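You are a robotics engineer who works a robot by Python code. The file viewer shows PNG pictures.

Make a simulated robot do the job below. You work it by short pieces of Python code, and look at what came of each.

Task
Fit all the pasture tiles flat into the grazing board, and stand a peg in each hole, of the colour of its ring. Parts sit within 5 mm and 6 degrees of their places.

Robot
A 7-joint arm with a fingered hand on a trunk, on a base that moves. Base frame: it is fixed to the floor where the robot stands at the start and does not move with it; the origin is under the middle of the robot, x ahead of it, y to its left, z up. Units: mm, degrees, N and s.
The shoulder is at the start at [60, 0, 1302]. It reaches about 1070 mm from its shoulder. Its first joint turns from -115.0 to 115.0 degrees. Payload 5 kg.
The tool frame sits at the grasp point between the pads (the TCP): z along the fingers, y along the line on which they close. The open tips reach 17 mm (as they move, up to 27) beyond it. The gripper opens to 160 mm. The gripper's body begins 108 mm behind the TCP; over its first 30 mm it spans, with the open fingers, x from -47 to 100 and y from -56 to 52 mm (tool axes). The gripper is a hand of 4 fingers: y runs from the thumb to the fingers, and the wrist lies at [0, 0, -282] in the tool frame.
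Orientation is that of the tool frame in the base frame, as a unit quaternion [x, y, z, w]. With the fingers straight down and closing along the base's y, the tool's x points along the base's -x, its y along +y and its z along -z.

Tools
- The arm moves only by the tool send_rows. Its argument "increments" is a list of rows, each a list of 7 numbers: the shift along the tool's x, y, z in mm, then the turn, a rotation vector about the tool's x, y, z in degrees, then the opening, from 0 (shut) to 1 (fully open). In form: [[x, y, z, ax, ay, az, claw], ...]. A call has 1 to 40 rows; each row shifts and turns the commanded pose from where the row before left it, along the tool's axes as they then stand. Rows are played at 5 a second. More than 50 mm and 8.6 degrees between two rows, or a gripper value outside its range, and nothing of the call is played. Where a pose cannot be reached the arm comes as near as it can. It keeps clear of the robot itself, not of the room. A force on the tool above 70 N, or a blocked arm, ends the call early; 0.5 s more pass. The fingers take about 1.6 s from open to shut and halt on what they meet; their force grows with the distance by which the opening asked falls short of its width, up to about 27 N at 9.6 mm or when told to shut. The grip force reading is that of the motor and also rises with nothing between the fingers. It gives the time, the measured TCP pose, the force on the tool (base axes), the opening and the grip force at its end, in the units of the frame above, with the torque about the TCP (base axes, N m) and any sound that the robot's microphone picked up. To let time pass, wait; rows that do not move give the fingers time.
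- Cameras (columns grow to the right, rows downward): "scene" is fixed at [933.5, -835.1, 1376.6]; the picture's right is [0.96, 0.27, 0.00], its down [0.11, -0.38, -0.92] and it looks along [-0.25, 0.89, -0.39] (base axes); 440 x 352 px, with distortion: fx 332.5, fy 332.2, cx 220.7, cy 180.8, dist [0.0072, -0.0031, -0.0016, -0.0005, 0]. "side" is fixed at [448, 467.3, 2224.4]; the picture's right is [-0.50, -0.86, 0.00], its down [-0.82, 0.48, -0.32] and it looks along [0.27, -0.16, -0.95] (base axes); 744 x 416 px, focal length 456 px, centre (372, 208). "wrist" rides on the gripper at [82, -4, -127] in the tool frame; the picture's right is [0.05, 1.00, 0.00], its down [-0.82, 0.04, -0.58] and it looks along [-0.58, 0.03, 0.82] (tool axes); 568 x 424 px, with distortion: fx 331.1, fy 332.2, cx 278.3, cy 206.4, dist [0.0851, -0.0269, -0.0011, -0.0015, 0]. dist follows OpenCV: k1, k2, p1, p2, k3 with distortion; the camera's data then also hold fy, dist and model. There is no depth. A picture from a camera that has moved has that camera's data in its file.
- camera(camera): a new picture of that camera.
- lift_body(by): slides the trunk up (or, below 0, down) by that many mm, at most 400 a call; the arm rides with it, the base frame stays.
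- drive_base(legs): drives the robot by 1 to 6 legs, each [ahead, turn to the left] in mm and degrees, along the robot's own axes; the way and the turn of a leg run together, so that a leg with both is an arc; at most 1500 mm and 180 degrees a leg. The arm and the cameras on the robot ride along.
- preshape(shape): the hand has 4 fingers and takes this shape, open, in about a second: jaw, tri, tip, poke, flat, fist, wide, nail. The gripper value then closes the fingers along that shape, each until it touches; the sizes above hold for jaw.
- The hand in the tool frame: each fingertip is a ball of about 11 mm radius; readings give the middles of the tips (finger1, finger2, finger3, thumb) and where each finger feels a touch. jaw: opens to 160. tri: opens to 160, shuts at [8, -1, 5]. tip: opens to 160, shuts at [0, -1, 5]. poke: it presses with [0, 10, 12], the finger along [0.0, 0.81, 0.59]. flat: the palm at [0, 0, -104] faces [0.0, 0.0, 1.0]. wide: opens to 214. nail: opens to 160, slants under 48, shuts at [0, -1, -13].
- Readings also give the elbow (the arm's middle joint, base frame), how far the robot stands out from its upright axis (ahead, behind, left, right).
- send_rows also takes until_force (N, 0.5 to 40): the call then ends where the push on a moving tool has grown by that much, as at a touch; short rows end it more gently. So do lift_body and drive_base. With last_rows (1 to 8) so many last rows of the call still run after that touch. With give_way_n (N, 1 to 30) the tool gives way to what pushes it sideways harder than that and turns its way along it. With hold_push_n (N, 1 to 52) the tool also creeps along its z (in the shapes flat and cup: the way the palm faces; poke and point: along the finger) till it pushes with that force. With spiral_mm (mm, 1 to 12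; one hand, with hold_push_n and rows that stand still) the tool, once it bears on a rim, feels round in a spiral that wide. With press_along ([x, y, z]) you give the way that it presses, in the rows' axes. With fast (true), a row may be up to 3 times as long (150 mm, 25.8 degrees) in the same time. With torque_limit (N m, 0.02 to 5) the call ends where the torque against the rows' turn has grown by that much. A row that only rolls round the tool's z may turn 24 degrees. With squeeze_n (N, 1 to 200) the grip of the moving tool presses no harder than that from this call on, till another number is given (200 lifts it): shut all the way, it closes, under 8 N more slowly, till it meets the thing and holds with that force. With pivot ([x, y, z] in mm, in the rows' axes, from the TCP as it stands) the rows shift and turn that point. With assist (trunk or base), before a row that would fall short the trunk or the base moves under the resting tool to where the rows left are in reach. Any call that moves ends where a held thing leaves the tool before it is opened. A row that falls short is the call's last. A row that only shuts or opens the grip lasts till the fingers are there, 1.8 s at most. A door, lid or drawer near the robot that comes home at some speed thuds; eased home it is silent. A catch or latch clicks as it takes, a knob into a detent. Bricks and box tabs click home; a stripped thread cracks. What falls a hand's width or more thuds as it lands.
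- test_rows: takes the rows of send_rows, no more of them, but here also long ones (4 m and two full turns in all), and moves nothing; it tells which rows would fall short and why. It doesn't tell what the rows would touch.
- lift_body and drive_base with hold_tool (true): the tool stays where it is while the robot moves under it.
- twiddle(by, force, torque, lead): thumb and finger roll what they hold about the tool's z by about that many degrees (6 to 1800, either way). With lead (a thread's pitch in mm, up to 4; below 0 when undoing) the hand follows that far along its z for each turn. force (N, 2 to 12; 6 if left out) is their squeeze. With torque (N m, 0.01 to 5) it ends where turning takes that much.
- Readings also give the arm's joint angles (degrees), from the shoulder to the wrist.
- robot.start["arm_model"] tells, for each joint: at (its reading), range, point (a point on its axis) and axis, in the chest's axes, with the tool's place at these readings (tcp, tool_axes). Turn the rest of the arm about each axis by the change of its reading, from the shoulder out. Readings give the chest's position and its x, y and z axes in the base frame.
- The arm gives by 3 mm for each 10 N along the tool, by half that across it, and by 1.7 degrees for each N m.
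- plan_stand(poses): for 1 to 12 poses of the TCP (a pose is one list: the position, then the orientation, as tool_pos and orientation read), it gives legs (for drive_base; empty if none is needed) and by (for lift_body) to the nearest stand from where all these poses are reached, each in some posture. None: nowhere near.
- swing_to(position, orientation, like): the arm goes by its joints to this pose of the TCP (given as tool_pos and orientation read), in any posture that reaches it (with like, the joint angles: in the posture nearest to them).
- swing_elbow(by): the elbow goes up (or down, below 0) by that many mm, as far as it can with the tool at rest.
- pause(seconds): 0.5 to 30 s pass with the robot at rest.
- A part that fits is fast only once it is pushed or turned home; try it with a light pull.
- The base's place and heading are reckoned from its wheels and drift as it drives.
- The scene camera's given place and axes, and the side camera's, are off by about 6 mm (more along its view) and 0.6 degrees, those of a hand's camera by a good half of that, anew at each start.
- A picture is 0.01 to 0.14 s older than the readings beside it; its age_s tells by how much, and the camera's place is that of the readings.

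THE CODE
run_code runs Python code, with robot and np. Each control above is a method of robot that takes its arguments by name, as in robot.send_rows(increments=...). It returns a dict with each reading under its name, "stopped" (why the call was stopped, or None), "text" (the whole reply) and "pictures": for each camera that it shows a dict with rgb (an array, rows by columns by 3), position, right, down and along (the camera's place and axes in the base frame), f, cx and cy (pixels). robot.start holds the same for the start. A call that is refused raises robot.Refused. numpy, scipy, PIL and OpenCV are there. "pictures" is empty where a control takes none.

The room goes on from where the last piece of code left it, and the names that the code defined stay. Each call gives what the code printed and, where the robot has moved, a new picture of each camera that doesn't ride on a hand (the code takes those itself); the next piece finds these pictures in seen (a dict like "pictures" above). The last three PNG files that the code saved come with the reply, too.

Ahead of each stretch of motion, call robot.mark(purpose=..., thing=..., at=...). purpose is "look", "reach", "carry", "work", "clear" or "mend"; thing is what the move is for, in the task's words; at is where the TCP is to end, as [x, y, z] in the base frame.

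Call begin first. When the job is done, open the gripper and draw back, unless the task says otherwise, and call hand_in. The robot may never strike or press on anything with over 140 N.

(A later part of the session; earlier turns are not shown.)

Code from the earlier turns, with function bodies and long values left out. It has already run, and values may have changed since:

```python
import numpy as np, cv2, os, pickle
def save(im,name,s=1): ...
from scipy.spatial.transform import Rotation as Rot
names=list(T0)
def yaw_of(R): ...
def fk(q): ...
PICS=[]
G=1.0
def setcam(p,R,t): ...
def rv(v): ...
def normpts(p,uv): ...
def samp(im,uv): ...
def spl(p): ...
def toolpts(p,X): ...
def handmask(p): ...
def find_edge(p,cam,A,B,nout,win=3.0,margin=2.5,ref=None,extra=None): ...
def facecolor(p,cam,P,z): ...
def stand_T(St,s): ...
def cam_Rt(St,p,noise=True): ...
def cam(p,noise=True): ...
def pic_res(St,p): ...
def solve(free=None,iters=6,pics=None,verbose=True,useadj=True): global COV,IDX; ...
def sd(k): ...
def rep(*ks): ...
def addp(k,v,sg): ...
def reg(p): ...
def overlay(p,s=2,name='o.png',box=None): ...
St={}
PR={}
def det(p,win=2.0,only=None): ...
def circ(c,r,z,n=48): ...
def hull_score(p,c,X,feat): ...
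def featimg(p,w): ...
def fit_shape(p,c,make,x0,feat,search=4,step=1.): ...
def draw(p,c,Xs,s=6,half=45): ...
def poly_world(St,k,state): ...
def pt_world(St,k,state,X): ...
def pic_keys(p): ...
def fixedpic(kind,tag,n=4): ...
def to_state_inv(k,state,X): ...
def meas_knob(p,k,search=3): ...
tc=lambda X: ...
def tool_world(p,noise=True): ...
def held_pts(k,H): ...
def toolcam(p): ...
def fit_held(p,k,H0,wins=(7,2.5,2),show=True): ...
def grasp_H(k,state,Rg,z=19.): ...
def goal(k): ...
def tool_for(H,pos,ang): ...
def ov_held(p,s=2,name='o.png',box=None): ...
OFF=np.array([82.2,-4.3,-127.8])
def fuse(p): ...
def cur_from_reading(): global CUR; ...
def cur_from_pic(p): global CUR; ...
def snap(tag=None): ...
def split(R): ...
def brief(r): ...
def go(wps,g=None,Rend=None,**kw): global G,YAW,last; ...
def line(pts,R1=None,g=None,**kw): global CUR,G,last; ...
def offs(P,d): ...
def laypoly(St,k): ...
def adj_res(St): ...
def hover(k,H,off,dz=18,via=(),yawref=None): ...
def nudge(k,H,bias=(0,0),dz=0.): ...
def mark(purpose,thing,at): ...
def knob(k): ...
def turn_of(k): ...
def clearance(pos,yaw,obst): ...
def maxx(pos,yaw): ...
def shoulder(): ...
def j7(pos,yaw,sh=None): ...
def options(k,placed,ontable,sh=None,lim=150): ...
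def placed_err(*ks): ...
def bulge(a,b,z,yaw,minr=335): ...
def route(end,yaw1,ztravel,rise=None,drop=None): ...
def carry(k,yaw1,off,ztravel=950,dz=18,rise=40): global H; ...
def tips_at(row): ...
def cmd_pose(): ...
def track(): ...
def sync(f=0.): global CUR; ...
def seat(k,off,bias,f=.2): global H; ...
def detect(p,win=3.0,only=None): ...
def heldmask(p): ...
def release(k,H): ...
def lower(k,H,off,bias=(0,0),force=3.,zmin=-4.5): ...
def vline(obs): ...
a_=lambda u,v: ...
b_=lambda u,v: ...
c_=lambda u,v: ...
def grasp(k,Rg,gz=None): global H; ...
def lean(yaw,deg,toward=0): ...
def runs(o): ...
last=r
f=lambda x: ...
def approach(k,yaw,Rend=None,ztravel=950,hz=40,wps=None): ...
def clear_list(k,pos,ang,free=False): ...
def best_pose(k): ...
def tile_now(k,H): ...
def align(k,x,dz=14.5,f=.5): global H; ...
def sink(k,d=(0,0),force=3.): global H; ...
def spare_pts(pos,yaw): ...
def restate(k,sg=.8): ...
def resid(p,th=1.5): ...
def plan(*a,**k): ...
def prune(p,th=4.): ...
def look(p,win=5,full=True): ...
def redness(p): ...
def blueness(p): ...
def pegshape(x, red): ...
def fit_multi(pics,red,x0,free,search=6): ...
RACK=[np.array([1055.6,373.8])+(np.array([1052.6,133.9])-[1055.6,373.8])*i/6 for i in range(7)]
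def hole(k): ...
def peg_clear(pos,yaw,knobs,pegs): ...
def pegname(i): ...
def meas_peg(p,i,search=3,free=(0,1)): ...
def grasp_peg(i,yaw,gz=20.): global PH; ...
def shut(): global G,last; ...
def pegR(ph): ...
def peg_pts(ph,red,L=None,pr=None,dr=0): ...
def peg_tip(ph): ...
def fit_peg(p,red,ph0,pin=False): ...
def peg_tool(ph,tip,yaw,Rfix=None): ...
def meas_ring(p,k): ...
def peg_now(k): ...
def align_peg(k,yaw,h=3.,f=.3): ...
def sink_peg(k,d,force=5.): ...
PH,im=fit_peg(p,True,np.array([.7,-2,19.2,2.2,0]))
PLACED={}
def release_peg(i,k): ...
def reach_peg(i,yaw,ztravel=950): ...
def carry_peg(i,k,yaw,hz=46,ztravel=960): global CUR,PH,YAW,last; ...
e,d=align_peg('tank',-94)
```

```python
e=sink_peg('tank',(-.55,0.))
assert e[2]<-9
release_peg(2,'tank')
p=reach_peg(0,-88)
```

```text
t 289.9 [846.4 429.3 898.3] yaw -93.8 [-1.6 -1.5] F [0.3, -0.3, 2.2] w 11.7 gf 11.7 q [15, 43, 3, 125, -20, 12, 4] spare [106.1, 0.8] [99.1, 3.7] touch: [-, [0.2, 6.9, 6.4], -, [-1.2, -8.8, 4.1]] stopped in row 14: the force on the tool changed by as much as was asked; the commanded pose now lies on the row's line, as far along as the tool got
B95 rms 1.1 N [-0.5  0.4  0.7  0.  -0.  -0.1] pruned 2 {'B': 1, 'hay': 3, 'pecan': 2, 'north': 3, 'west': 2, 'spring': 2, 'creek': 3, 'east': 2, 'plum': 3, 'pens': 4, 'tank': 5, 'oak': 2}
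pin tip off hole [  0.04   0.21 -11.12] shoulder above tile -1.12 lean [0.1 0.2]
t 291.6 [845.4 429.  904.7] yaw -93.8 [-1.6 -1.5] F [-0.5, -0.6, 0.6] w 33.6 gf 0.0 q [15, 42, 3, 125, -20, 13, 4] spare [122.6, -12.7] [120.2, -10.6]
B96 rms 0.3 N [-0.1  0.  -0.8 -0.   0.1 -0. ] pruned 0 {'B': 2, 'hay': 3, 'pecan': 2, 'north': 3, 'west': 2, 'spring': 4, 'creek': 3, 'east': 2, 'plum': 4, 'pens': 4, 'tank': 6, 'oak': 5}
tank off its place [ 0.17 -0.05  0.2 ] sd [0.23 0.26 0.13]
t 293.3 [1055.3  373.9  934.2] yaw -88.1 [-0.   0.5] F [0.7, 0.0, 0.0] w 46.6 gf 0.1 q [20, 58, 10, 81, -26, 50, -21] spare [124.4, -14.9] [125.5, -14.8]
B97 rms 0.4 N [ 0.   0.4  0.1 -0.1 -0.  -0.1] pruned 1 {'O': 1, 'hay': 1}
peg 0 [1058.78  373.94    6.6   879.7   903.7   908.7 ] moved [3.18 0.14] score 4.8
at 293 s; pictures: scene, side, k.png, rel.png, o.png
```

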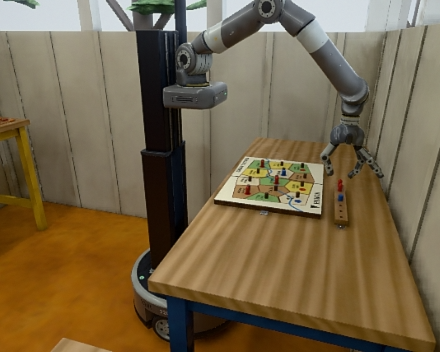

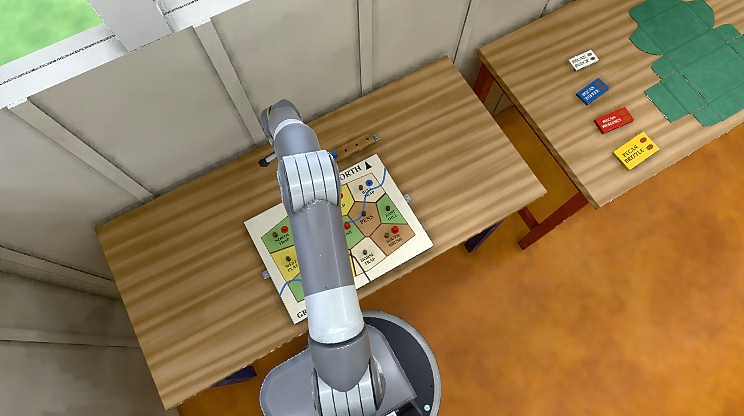

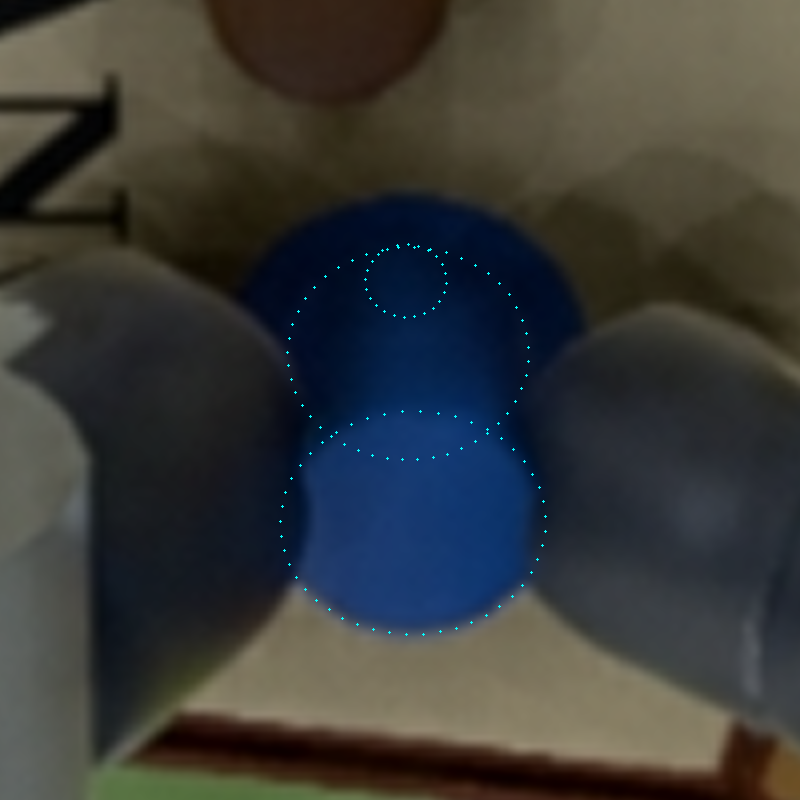

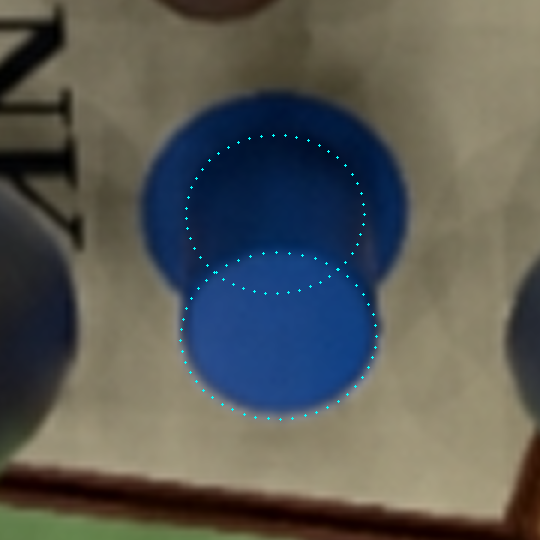

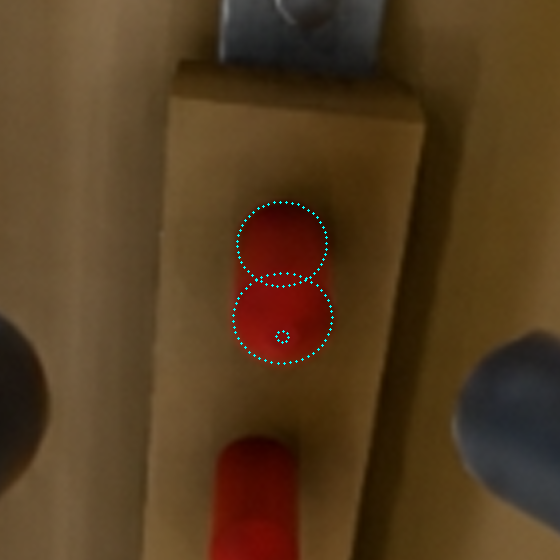

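```python
overlay(p,2,'o.png');print(p['tp_rep'],p['pos_rep']-Rot.from_quat(p['tq']).apply(OFF),last['robot x, y, heading'],last['chest position'],p['age_s'])
p2=snap();det(p2,8);print([(e['k'],e['i']) for e in p2['obs']],np.round(pic_res(St,p2),1));overlay(p2,2,'o2.png');meas_peg(p2,0);print(np.abs(p2['rgb'].astype(int)-p['rgb']).mean());track()
```

```text
[1043.6  373.1  934.2] [1044.13372754  372.68075178  933.28704908] [364.1, 537.1, -1.2] [366.7, 534.1, 1303.0] 0.124
[('B', 0), ('B', 1), ('O', 0), ('O', 1), ('hay', 0), ('hay', 4), ('oak', 3), ('oak', 4), ('oak', 5)] [ 30.4  29.5  35.7  32.5 -35.7 -23.3   1.1   1.7 -32.  -31.    4.5   3.6
 -34.4 -33.  -34.5 -33.6 -15.2 -16.1]
peg 0 [1058.74  373.69    6.6   879.7   903.7   908.7 ] moved [-0.04 -0.25] score 4.8
0.8005871312782354
cmd [1055.2  373.2  934.9] actual-cmd [ 0.45  0.92 -1.  ] [-0.    0.48 -0.18]
at 293 s; pictures: scene, side, o.png, o2.png
```

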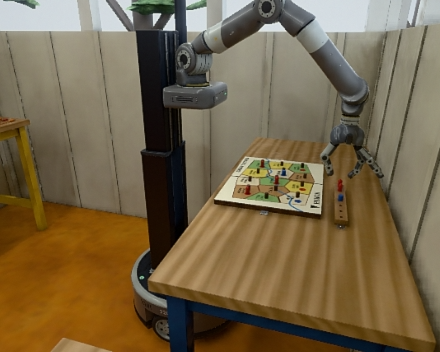

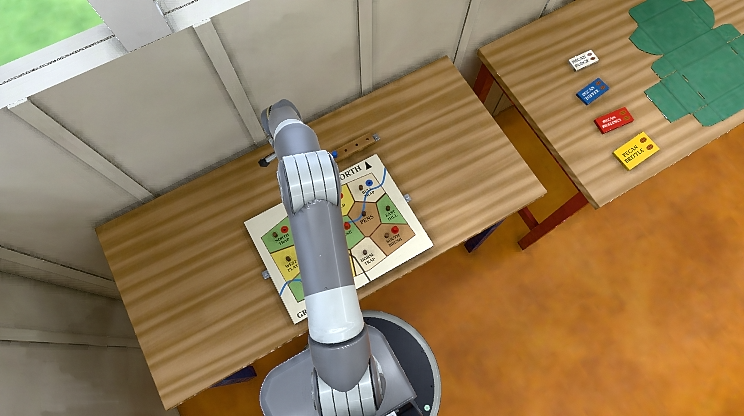

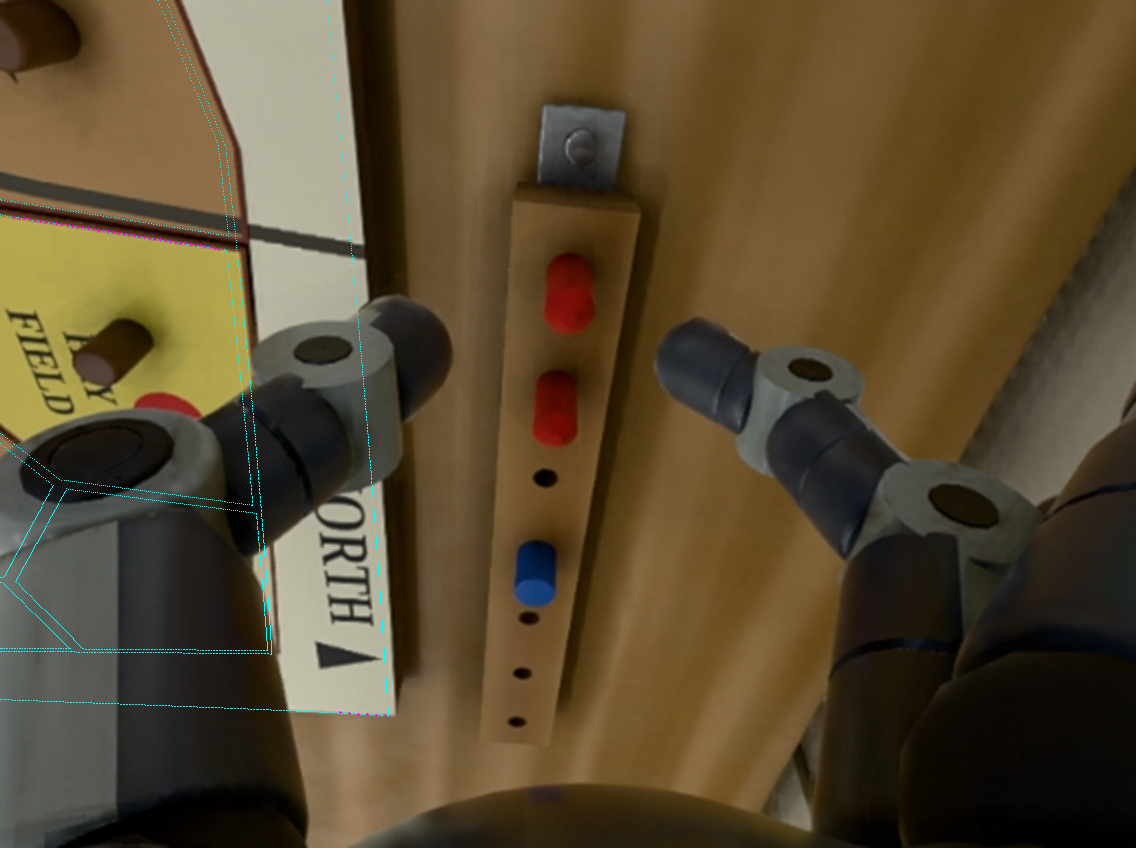

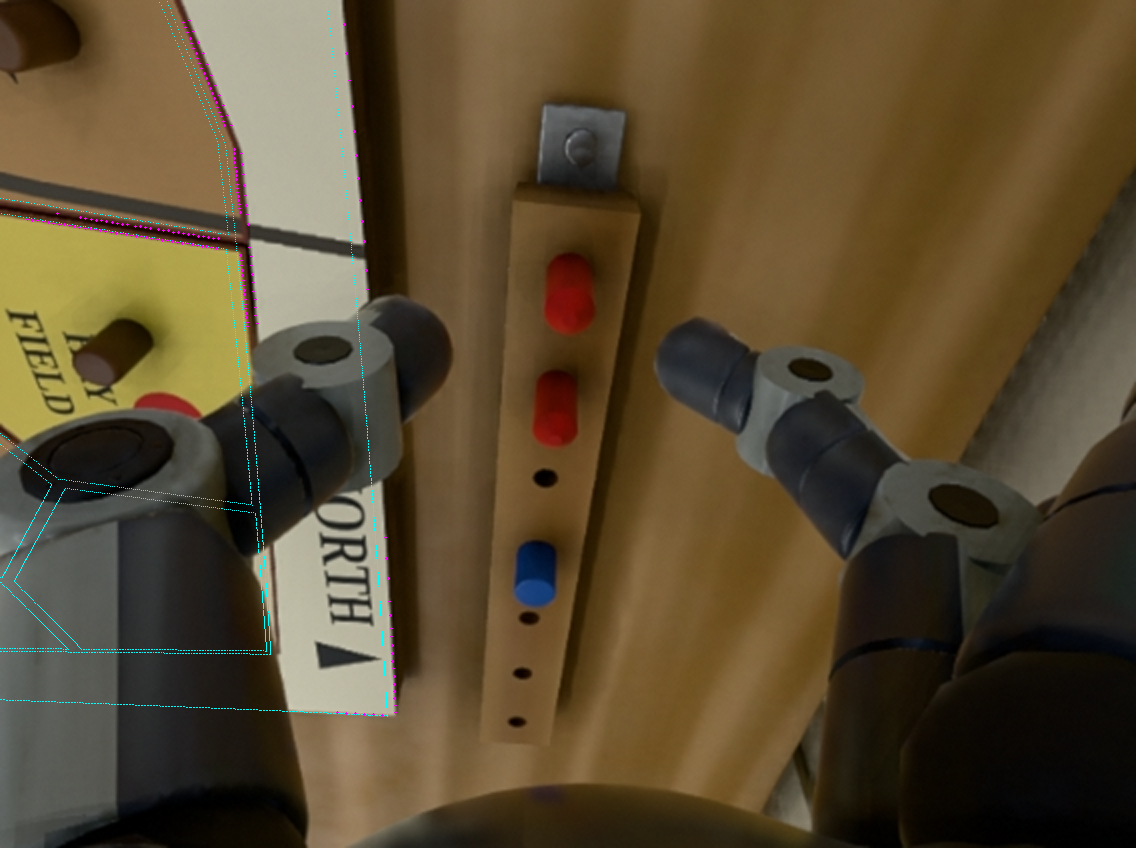

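```python
import inspect
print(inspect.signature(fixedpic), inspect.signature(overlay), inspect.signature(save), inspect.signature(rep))
print([ (q['tag'],q['kind']) for q in PICS if q['kind']!='wrist'])
import cv2
from PIL import Image
idx={q['tag']:q for q in PICS}
for t in ['B73','B79','B85','B91','B97','B98']:
    q=idx[t]; print(t, np.round(q['tp_rep'],1), q['w'])
im=np.hstack([idx['B91']['rgb'],idx['B98']['rgb']])
Image.fromarray(im).resize((im.shape[1]*3//2,im.shape[0]*3//2),Image.BICUBIC).save('cmp.png')
```

```text
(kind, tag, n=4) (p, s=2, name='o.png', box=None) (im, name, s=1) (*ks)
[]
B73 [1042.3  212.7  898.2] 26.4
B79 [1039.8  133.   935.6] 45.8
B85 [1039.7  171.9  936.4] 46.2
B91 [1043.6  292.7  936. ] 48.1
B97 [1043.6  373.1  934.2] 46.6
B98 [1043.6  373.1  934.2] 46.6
at 293 s; pictures: cmp.png
```

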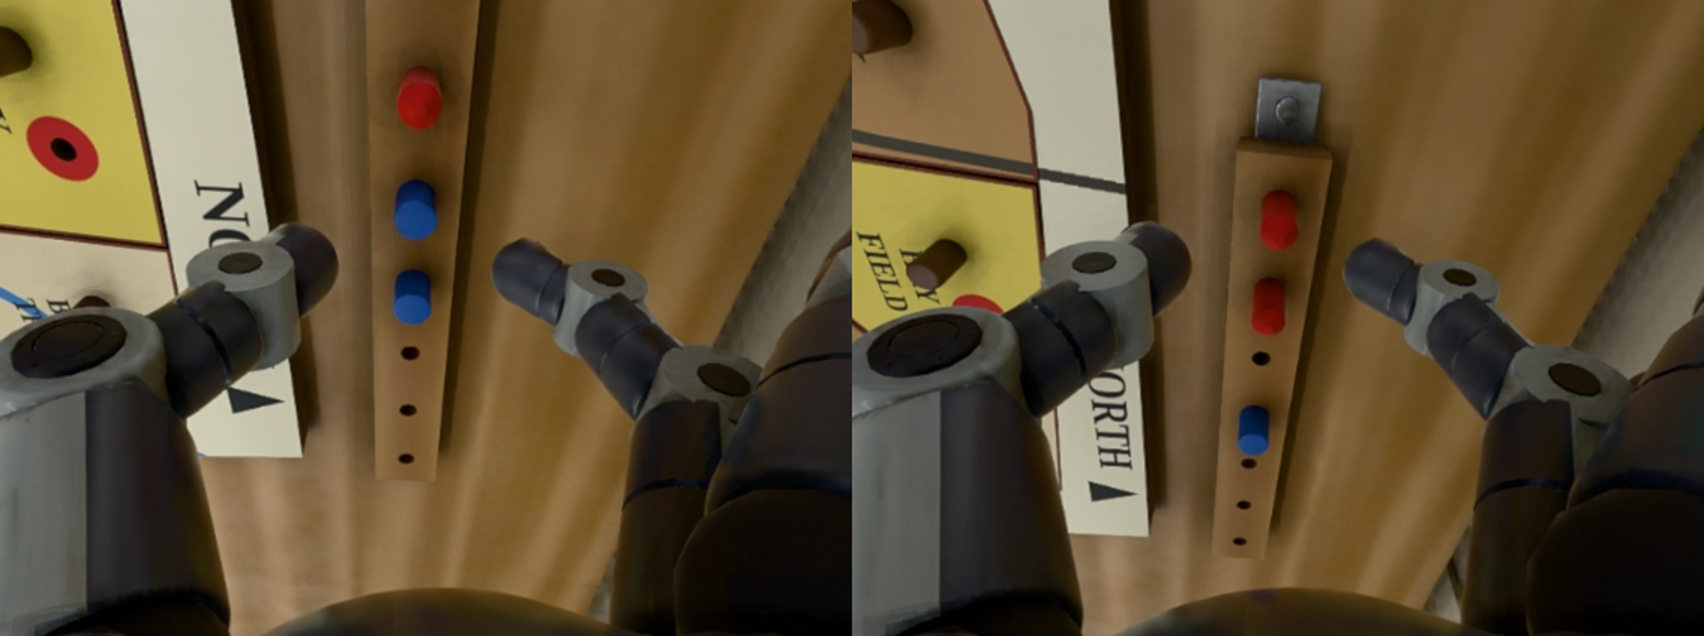

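```python
idx['B97']['skip']=True
addp('S_C', St['S_B']+np.array([-3.5,0,0,0,0,0]), [5,5,0.5,1,.1,.1])
print(PR['S_B'], PR['S_C'])
p2=PICS[-1]; p2['stand']='C'; STAND='C'
det(p2,4)
solve(free=['S_C'],pics=[p2],useadj=False)
print(St['S_C'], len(p2['obs']))
look(p2,3)
print(St['S_C'])
overlay(p2,2,'o.png')
print(meas_peg(p2,0), meas_peg(p2,1))
```

```text
(array([0., 0., 0., 0., 0., 0.]), array([15. , 15. ,  2. ,  1. ,  0.1,  0.1])) (array([ 8.22880549, -0.40042082,  0.31041859,  0.06580266, -0.01045462,
        0.00932922]), array([5. , 5. , 0.5, 1. , 0.1, 0.1]))
cost 10 step 0.00 B98:9/3.9
[ 8.33566951  0.69893324  0.23490558  0.66356226 -0.04618981 -0.01891331] 9
B98 rms 0.4 N [ 0.   0.   0.1 -0.  -0.  -0. ] pruned 1 {'B': 2, 'O': 2, 'hay': 2, 'oak': 2}
[ 8.32259131  0.66631132  0.23907376  0.57004256 -0.0270302  -0.01467933]
peg 0 [1055.37  374.14    6.6   879.7   903.7   908.7 ] moved [-3.41  0.2 ] score 4.8
peg 1 [1054.92  334.33    6.6   879.7   903.7   908.7 ] moved [-0.18  0.52] score 4.8
(array([1055.36975337,  374.14203489,    6.6       ,  879.7       ,
        903.7       ,  908.7       ]), np.float64(4.750364393885116)) (array([1054.91813836,  334.33230061,    6.6       ,  879.7       ,
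        903.7       ,  908.7       ]), np.float64(4.834802472836576))
at 293 s; pictures: o.png
```

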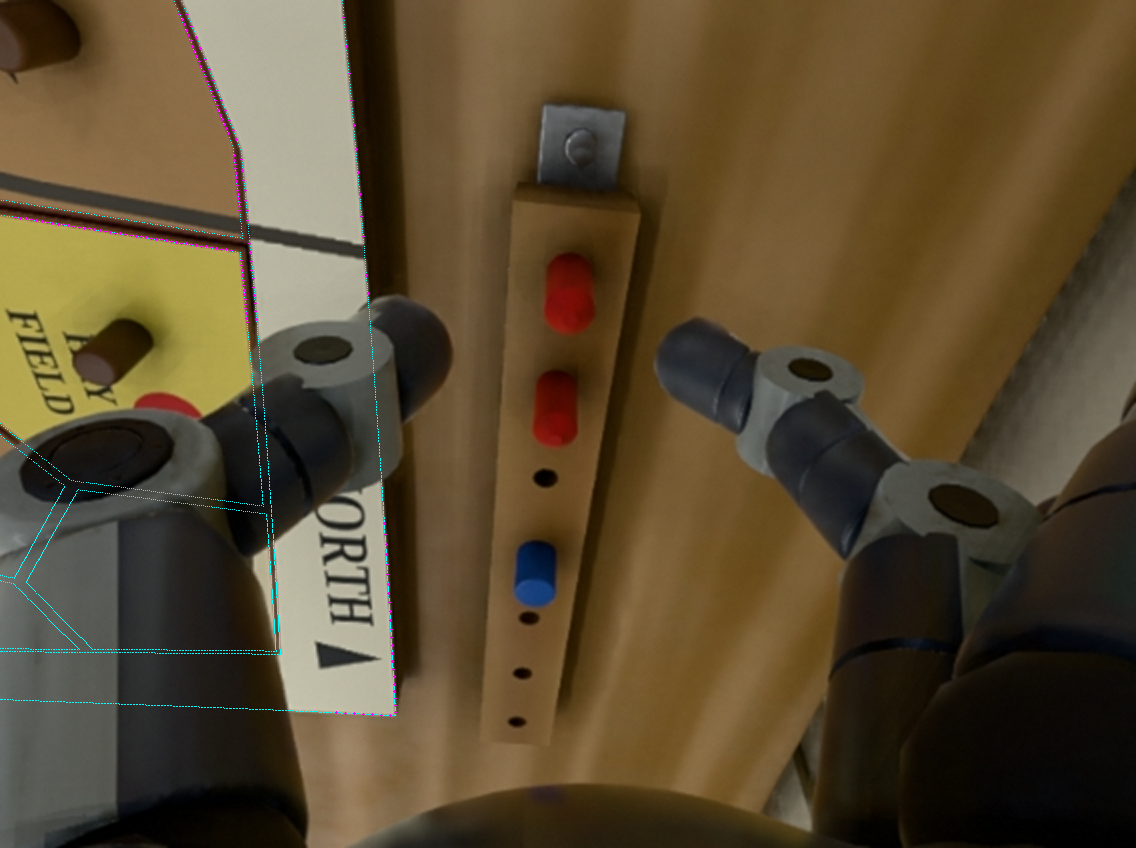

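```python
RACK[0]=np.array([1055.37,374.14])
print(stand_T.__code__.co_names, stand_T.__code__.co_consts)
ps=fixedpic('side','s_chk')
print(type(ps), ps.keys() if isinstance(ps,dict) else None)
det(ps,2)
r=pic_res(St,ps)
print(len(ps['obs']), np.sqrt(np.mean(np.square(r))) )
overlay(ps,2,'o.png')
```

```text
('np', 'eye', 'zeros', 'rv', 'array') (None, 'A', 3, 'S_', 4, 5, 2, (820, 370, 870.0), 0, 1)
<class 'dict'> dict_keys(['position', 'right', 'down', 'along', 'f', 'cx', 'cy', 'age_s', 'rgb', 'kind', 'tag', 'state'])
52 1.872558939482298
at 293 s; pictures: o.png
```

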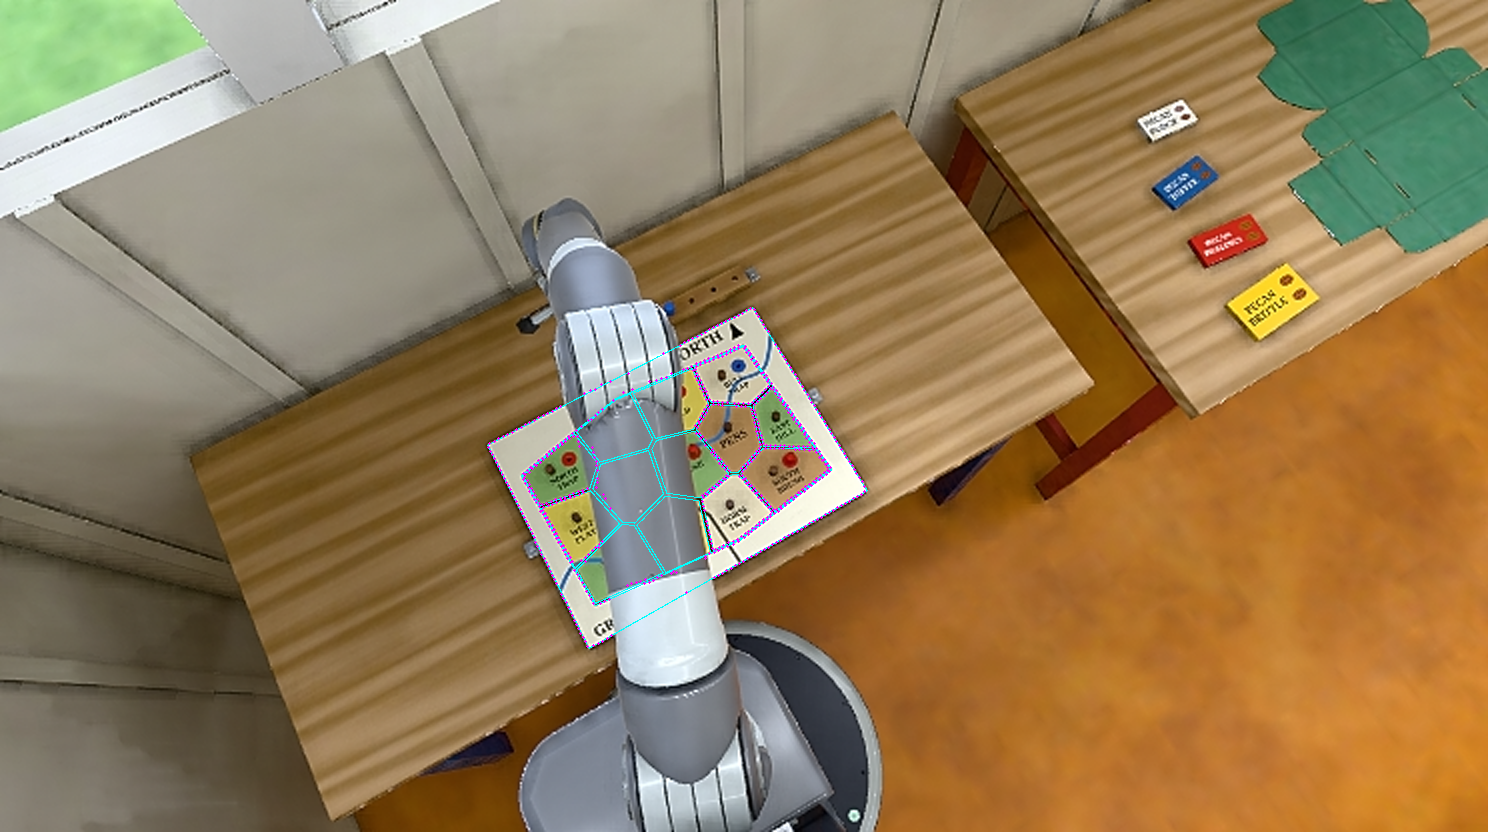

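```python
cur_from_pic(p2); print(CUR[0])
mark('reach','red peg',[1055.4,374.1,899.7])
grasp_peg(0,-88)
overlay(PICS[-1],2,'o.png')
```

```text
[1052.15980406  374.52946292  934.47143618]
cmd [1051.7  374.   935.5] actual-cmd [ 0.42  0.53 -1.03] [ 0.08  0.48 -0.1 ]
t 295.0 [1056.2  372.9  900.8] yaw -88.0 [-0. -0.] F [-0.4, -0.7, 0.5] w 27.5 gf 0.2 q [20, 61, 10, 79, -26, 48, -20] spare [120.1, -10.2] [123.0, -13.4]
C99 rms 0.1 N [ 0.   0.1 -0.1  0.  -0.  -0. ] pruned 0 {'hay': 1}
peg 0 [1052.05  374.24    6.6   879.7   903.7   908.7 ] moved [-3.32  0.1 ] score 4.0
peg in tool [ 1.5 -4.1  5.7]
t 295.7 [1053.9  373.9  899. ] yaw -88.0 [-0.1 -0.1] F [-0.5, 0.0, 0.1] w 27.9 gf 0.0 q [20, 61, 10, 80, -26, 47, -20] spare [118.6, -10.5] [123.8, -14.5]
t 297.2 [1053.4  374.1  900.4] yaw -88.0 [0. 0.] F [0.1, -0.3, 0.0] w 10.3 gf 12.1 q [20, 61, 10, 80, -26, 47, -20] spare [110.7, -4.0] [113.9, -5.9] mean force: [-0.13, 0.0, 0.4] touch: [-, [-0.2, 7.2, 6.9], -, [0.8, -6.6, 3.9]]
at 297 s; pictures: scene, side, o.png
```

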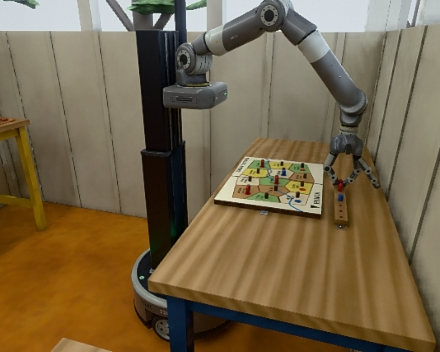

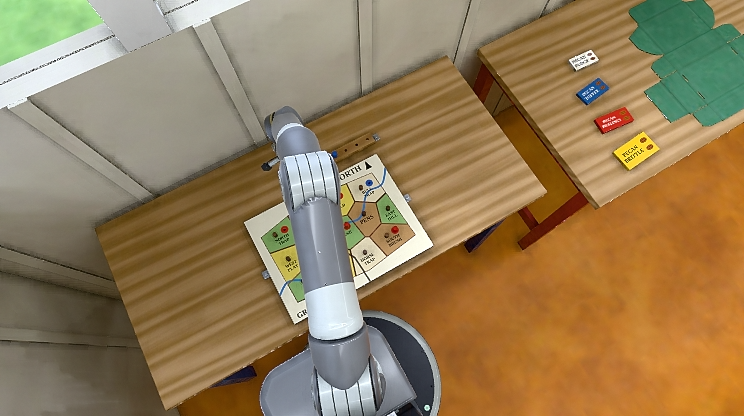

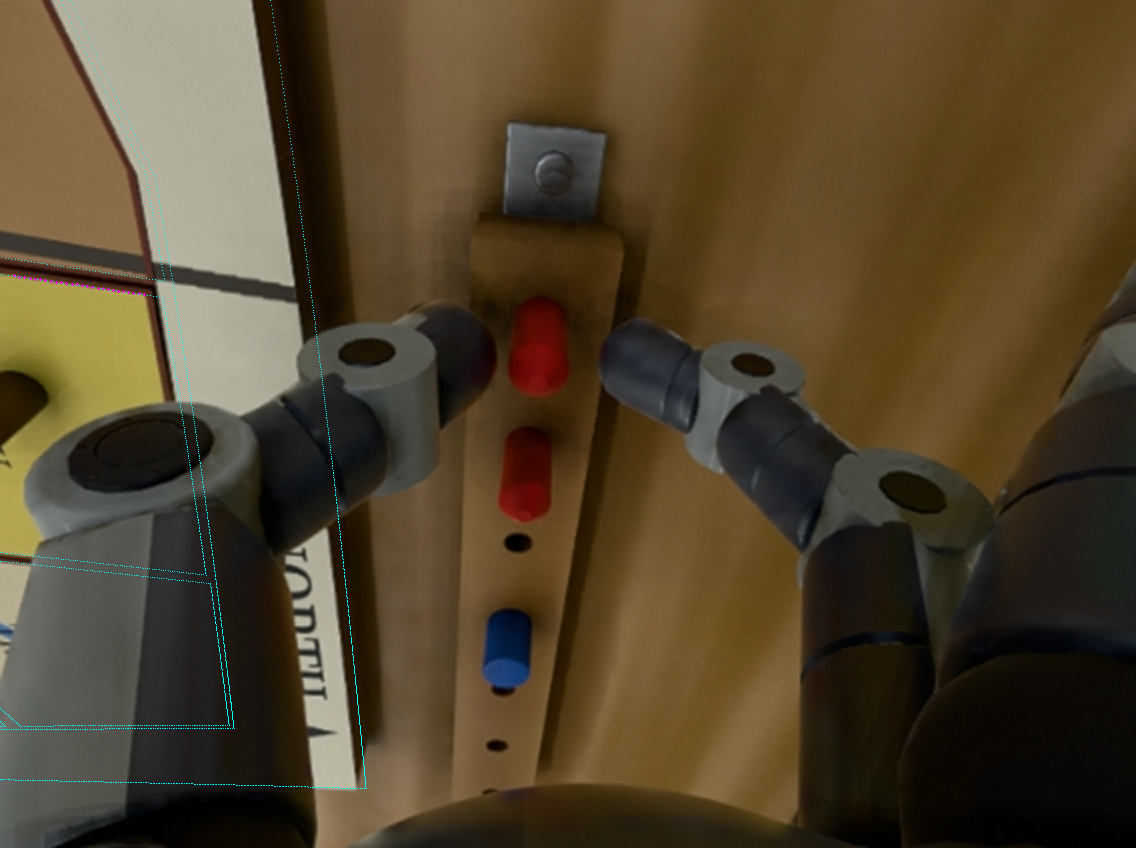

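```python
p2['skip']=True
q=PICS[-1]; print(q['tag'])
q['stand']='B'; STAND='B'; St['N_'+q['tag']][:]=0
look(q,4); overlay(q,2,'o.png'); print(meas_peg(q,0))
cur_from_reading(); print(CUR[0], PH, G)
```

```text
C99
C99 rms 0.6 N [ 0.   0.5 -0.2  0.1 -0.   0. ] pruned 0 {'B': 2, 'O': 1, 'hay': 2, 'oak': 2}
peg 0 [1055.47  374.15    6.6   879.7   903.7   908.7 ] moved [0.1  0.01] score 4.0
(array([1055.46842527,  374.15220387,    6.6       ,  879.7       ,
        903.7       ,  908.7       ]), np.float64(4.023192680720576))
[1057.11730417  373.13157416  898.41721452] [ 0.22617207 -1.         20.73547216  0.          0.        ] 0.0
at 297 s; pictures: o.png
```

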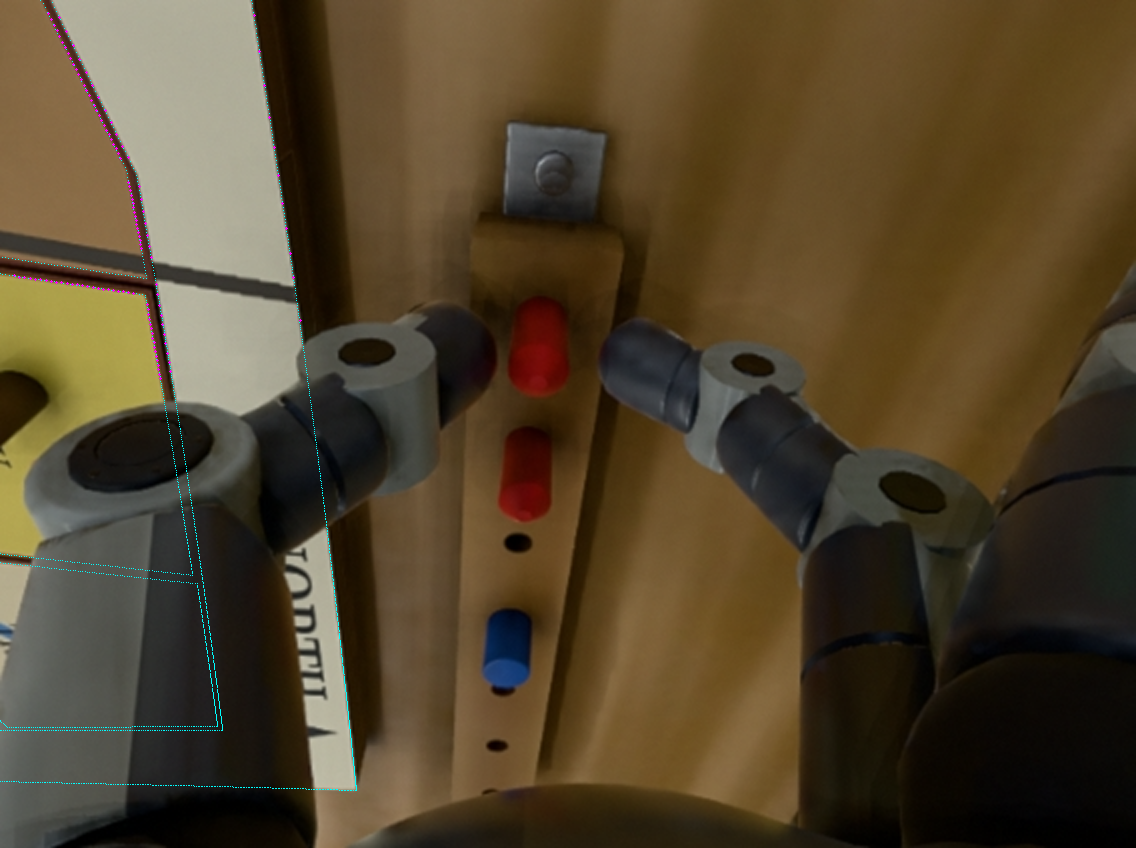

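```python
RACK[0]=np.array([1055.4,374.1])
p=carry_peg(0,'north',-88)
print(PH)
```

```text
t 299.7 [916.8 509.2 948.9] yaw -88.1 [ 0.1 -1.9] F [-0.1, 0.2, 0.3] w 10.1 gf 11.6 q [9, 40, 8, 117, -20, 26, 1] spare [93.9, 5.1] [94.8, 5.0] touch: [-, [0.0, 6.8, 6.2], -, [0.9, -6.6, 4.1]]
peg held [ 0.38 -0.82 20.64  2.41  1.54  0.04] tip [ 0.65 -1.24 30.63] score 5.4
B100 rms 0.6 N [-0.  -0.9 -0.2 -0.1 -0.1  0.1] pruned 0 {'B': 2, 'O': 1, 'hay': 4, 'pecan': 2, 'north': 3, 'west': 3, 'creek': 2, 'plum': 4, 'pens': 2, 'tank': 4, 'oak': 3}
north ring [0.05 0.19] 9.3 hole [0.04 0.28] 7.5
[ 0.38154468 -0.82252066 20.64279074  2.41130106  1.54409771]
at 300 s; pictures: scene, side, k2.png
```

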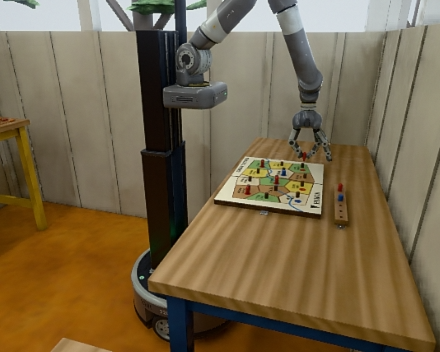

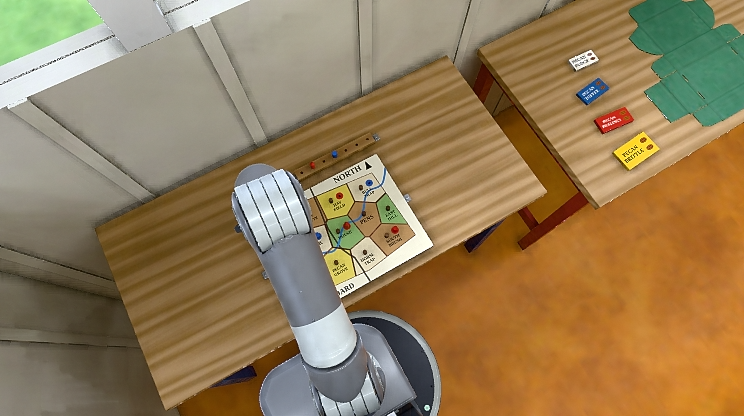

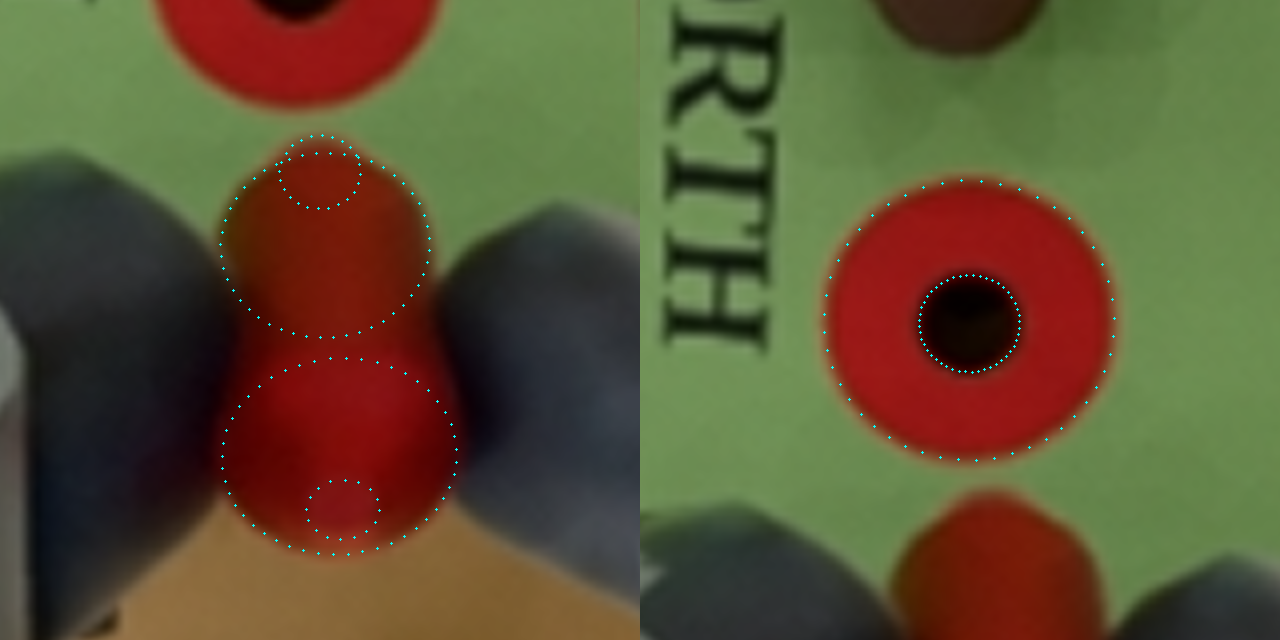

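```python
e,d=align_peg('north',-88); print(e,d)
```

```text
cmd [915.7 507.7 947.7] actual-cmd [0.15 0.4  0.87] [-0.25  0.12  0.04]
t 301.1 [915.9 506.2 913.1] yaw -88.1 [-1.2 -2.5] F [-0.3, 1.1, 0.2] w 10.1 gf 12.4 q [6, 44, 5, 116, -21, 20, 4] spare [93.9, 5.1] [94.8, 5.0] touch: [-, [0.5, 7.5, 5.5], -, [0.7, -6.3, 4.0]]
B101 rms 0.5 N [ 0.5  0.2  0.6  0.  -0.   0. ] pruned 0 {'B': 2, 'O': 1, 'hay': 5, 'pecan': 1, 'north': 3, 'west': 3, 'spring': 1, 'creek': 1, 'plum': 2, 'pens': 1, 'tank': 4, 'oak': 3}
pin tip off hole [ 1.06 -0.15  3.39] shoulder above tile 13.39 lean [0.1 0.3]
cmd [915.1 506.8 913. ] actual-cmd [ 0.84 -0.16  0.68] [ 0.2  -0.03  0.03]
[ 1.06423586 -0.15059269  3.38542614] [ 0.84301916 -0.1550645   0.67878604]
at 301 s; pictures: scene, side, k.png
```

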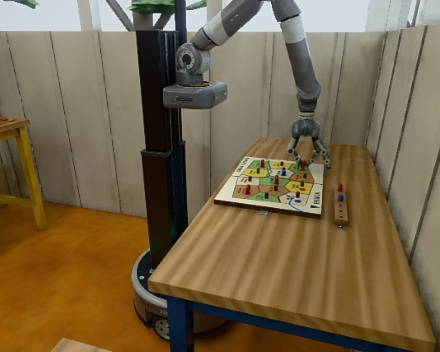

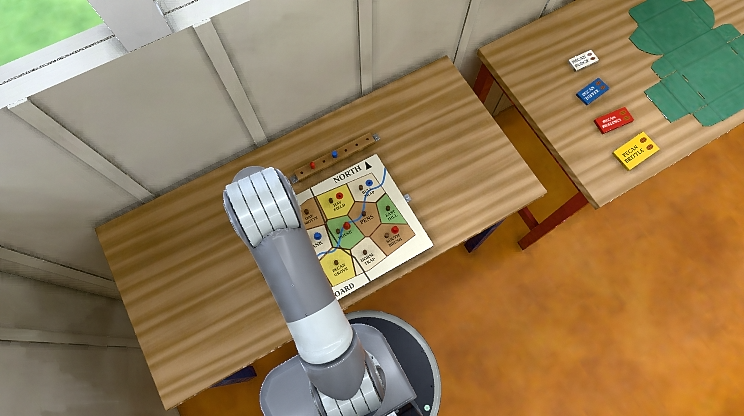

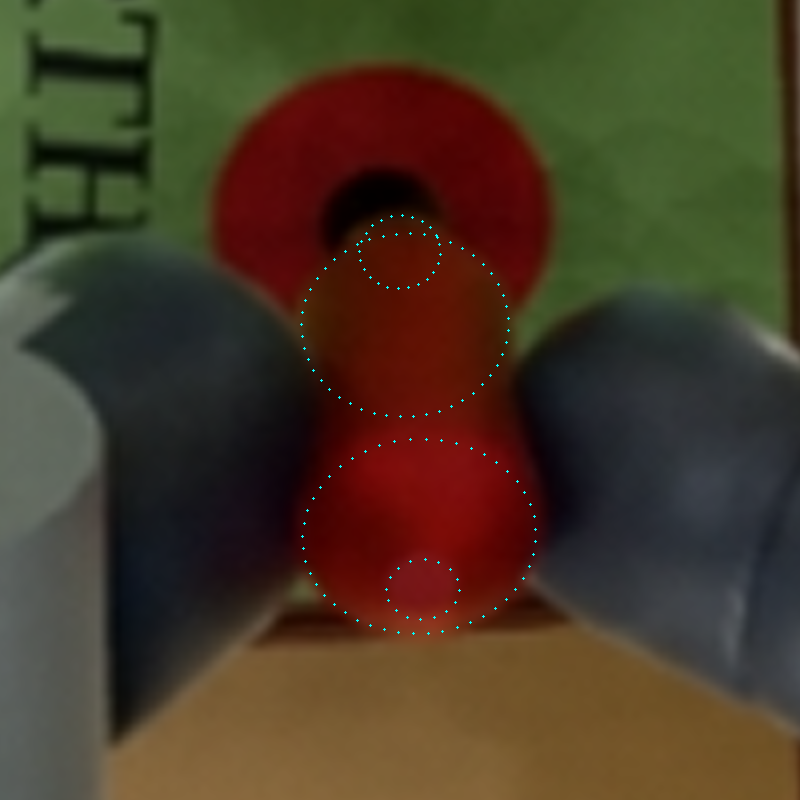

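```python
e=sink_peg('north',(-1.0,0.5)); print(e)
```

```text
t 304.4 [914.3 507.3 898.6] yaw -88.1 [-1.2 -2.5] F [-0.9, -0.6, 2.2] w 10.1 gf 12.0 q [5, 46, 4, 116, -20, 18, 5] spare [93.9, 5.1] [94.8, 5.0] touch: [-, [-0.1, 6.9, 6.3], -, [0.7, -6.5, 4.1]] stopped in row 14: the force on the tool changed by as much as was asked; the commanded pose now lies on the row's line, as far along as the tool got
B102 rms 0.5 N [ 0.1 -0.2  0.5  0.   0.   0.1] pruned 0 {'B': 2, 'O': 1, 'hay': 4, 'pecan': 1, 'north': 1, 'west': 3, 'spring': 2, 'tank': 3, 'oak': 4}
pin tip off hole [ -0.7   -0.38 -11.43] shoulder above tile -1.43 lean [0.1 0.3]
[ -0.69771215  -0.37532393 -11.42803295]
at 304 s; pictures: scene, side, k.png
```

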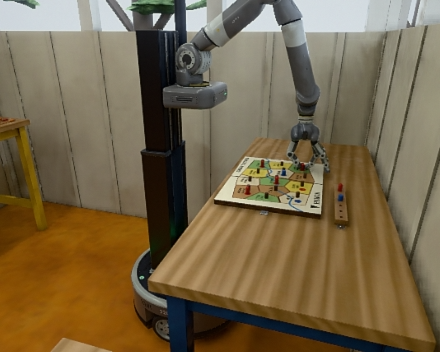

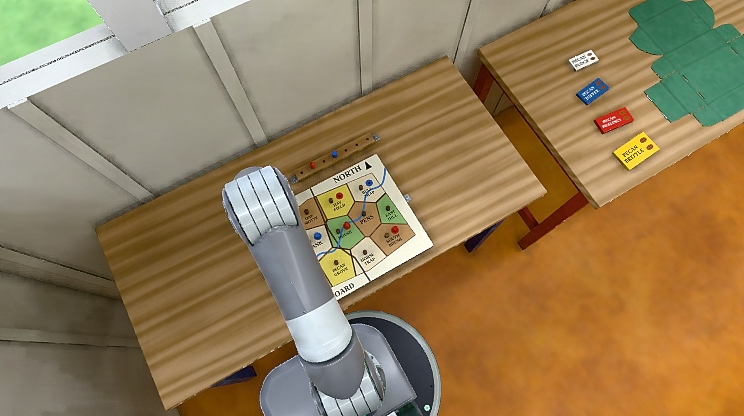

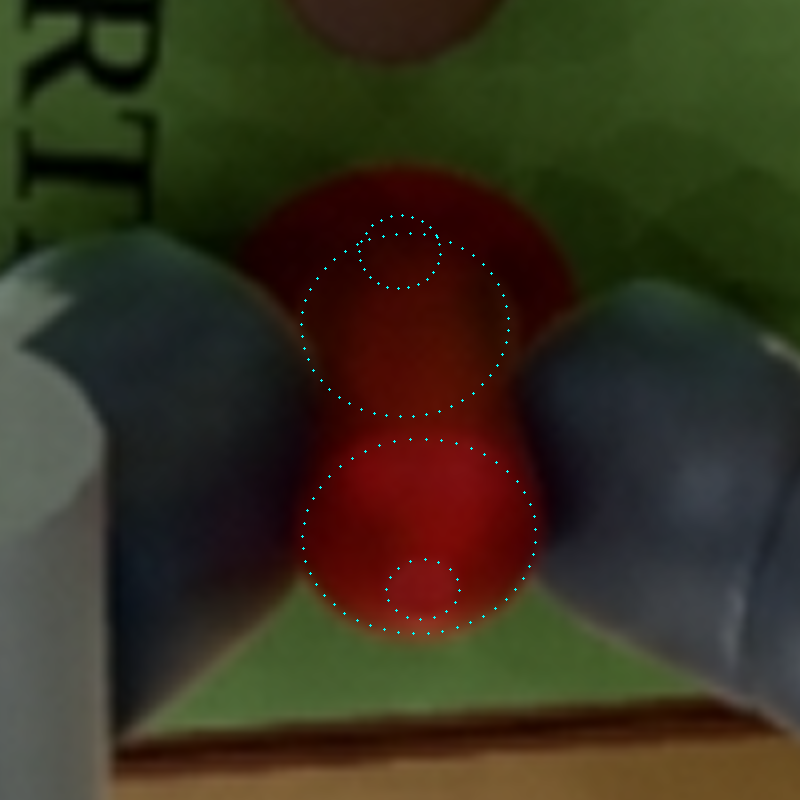

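```python
assert e[2]<-9
release_peg(0,'north')
p=reach_peg(3,-88)
overlay(p,2,'o2.png')
```

```text
t 306.1 [914.6 506.9 904.2] yaw -87.9 [-1.2 -2.5] F [0.0, -0.9, 0.9] w 32.3 gf 0.1 q [6, 46, 5, 116, -20, 19, 5] spare [121.8, -12.5] [123.9, -12.9]
B103 rms 0.5 N [-0.1  0.4  0.1  0.  -0.1 -0.1] pruned 1 {'B': 2, 'O': 1, 'hay': 4, 'north': 1, 'west': 3, 'spring': 2, 'pens': 1, 'tank': 4, 'oak': 5}
north off its place [ 0.56  0.98 -0.13] sd [0.79 0.27 0.4 ]
t 308.4 [1051.   254.4  935.8] yaw -88.4 [-0.  0.] F [-0.3, 0.4, -0.1] w 47.3 gf 0.1 q [29, 62, 10, 72, -26, 56, -34] spare [121.8, -12.5] [124.8, -15.3]
B104 rms 0.7 N [-0.   0.2  0.3  0.   0.1  0. ] pruned 0 {'B': 1, 'O': 1, 'hay': 2, 'plum': 2}
peg 3 [1053.76  253.83    7.7   879.7   899.3   879.7 ] moved [-0.34 -0.02] score 6.7
at 308 s; pictures: scene, side, rel.png, o.png, o2.png
```

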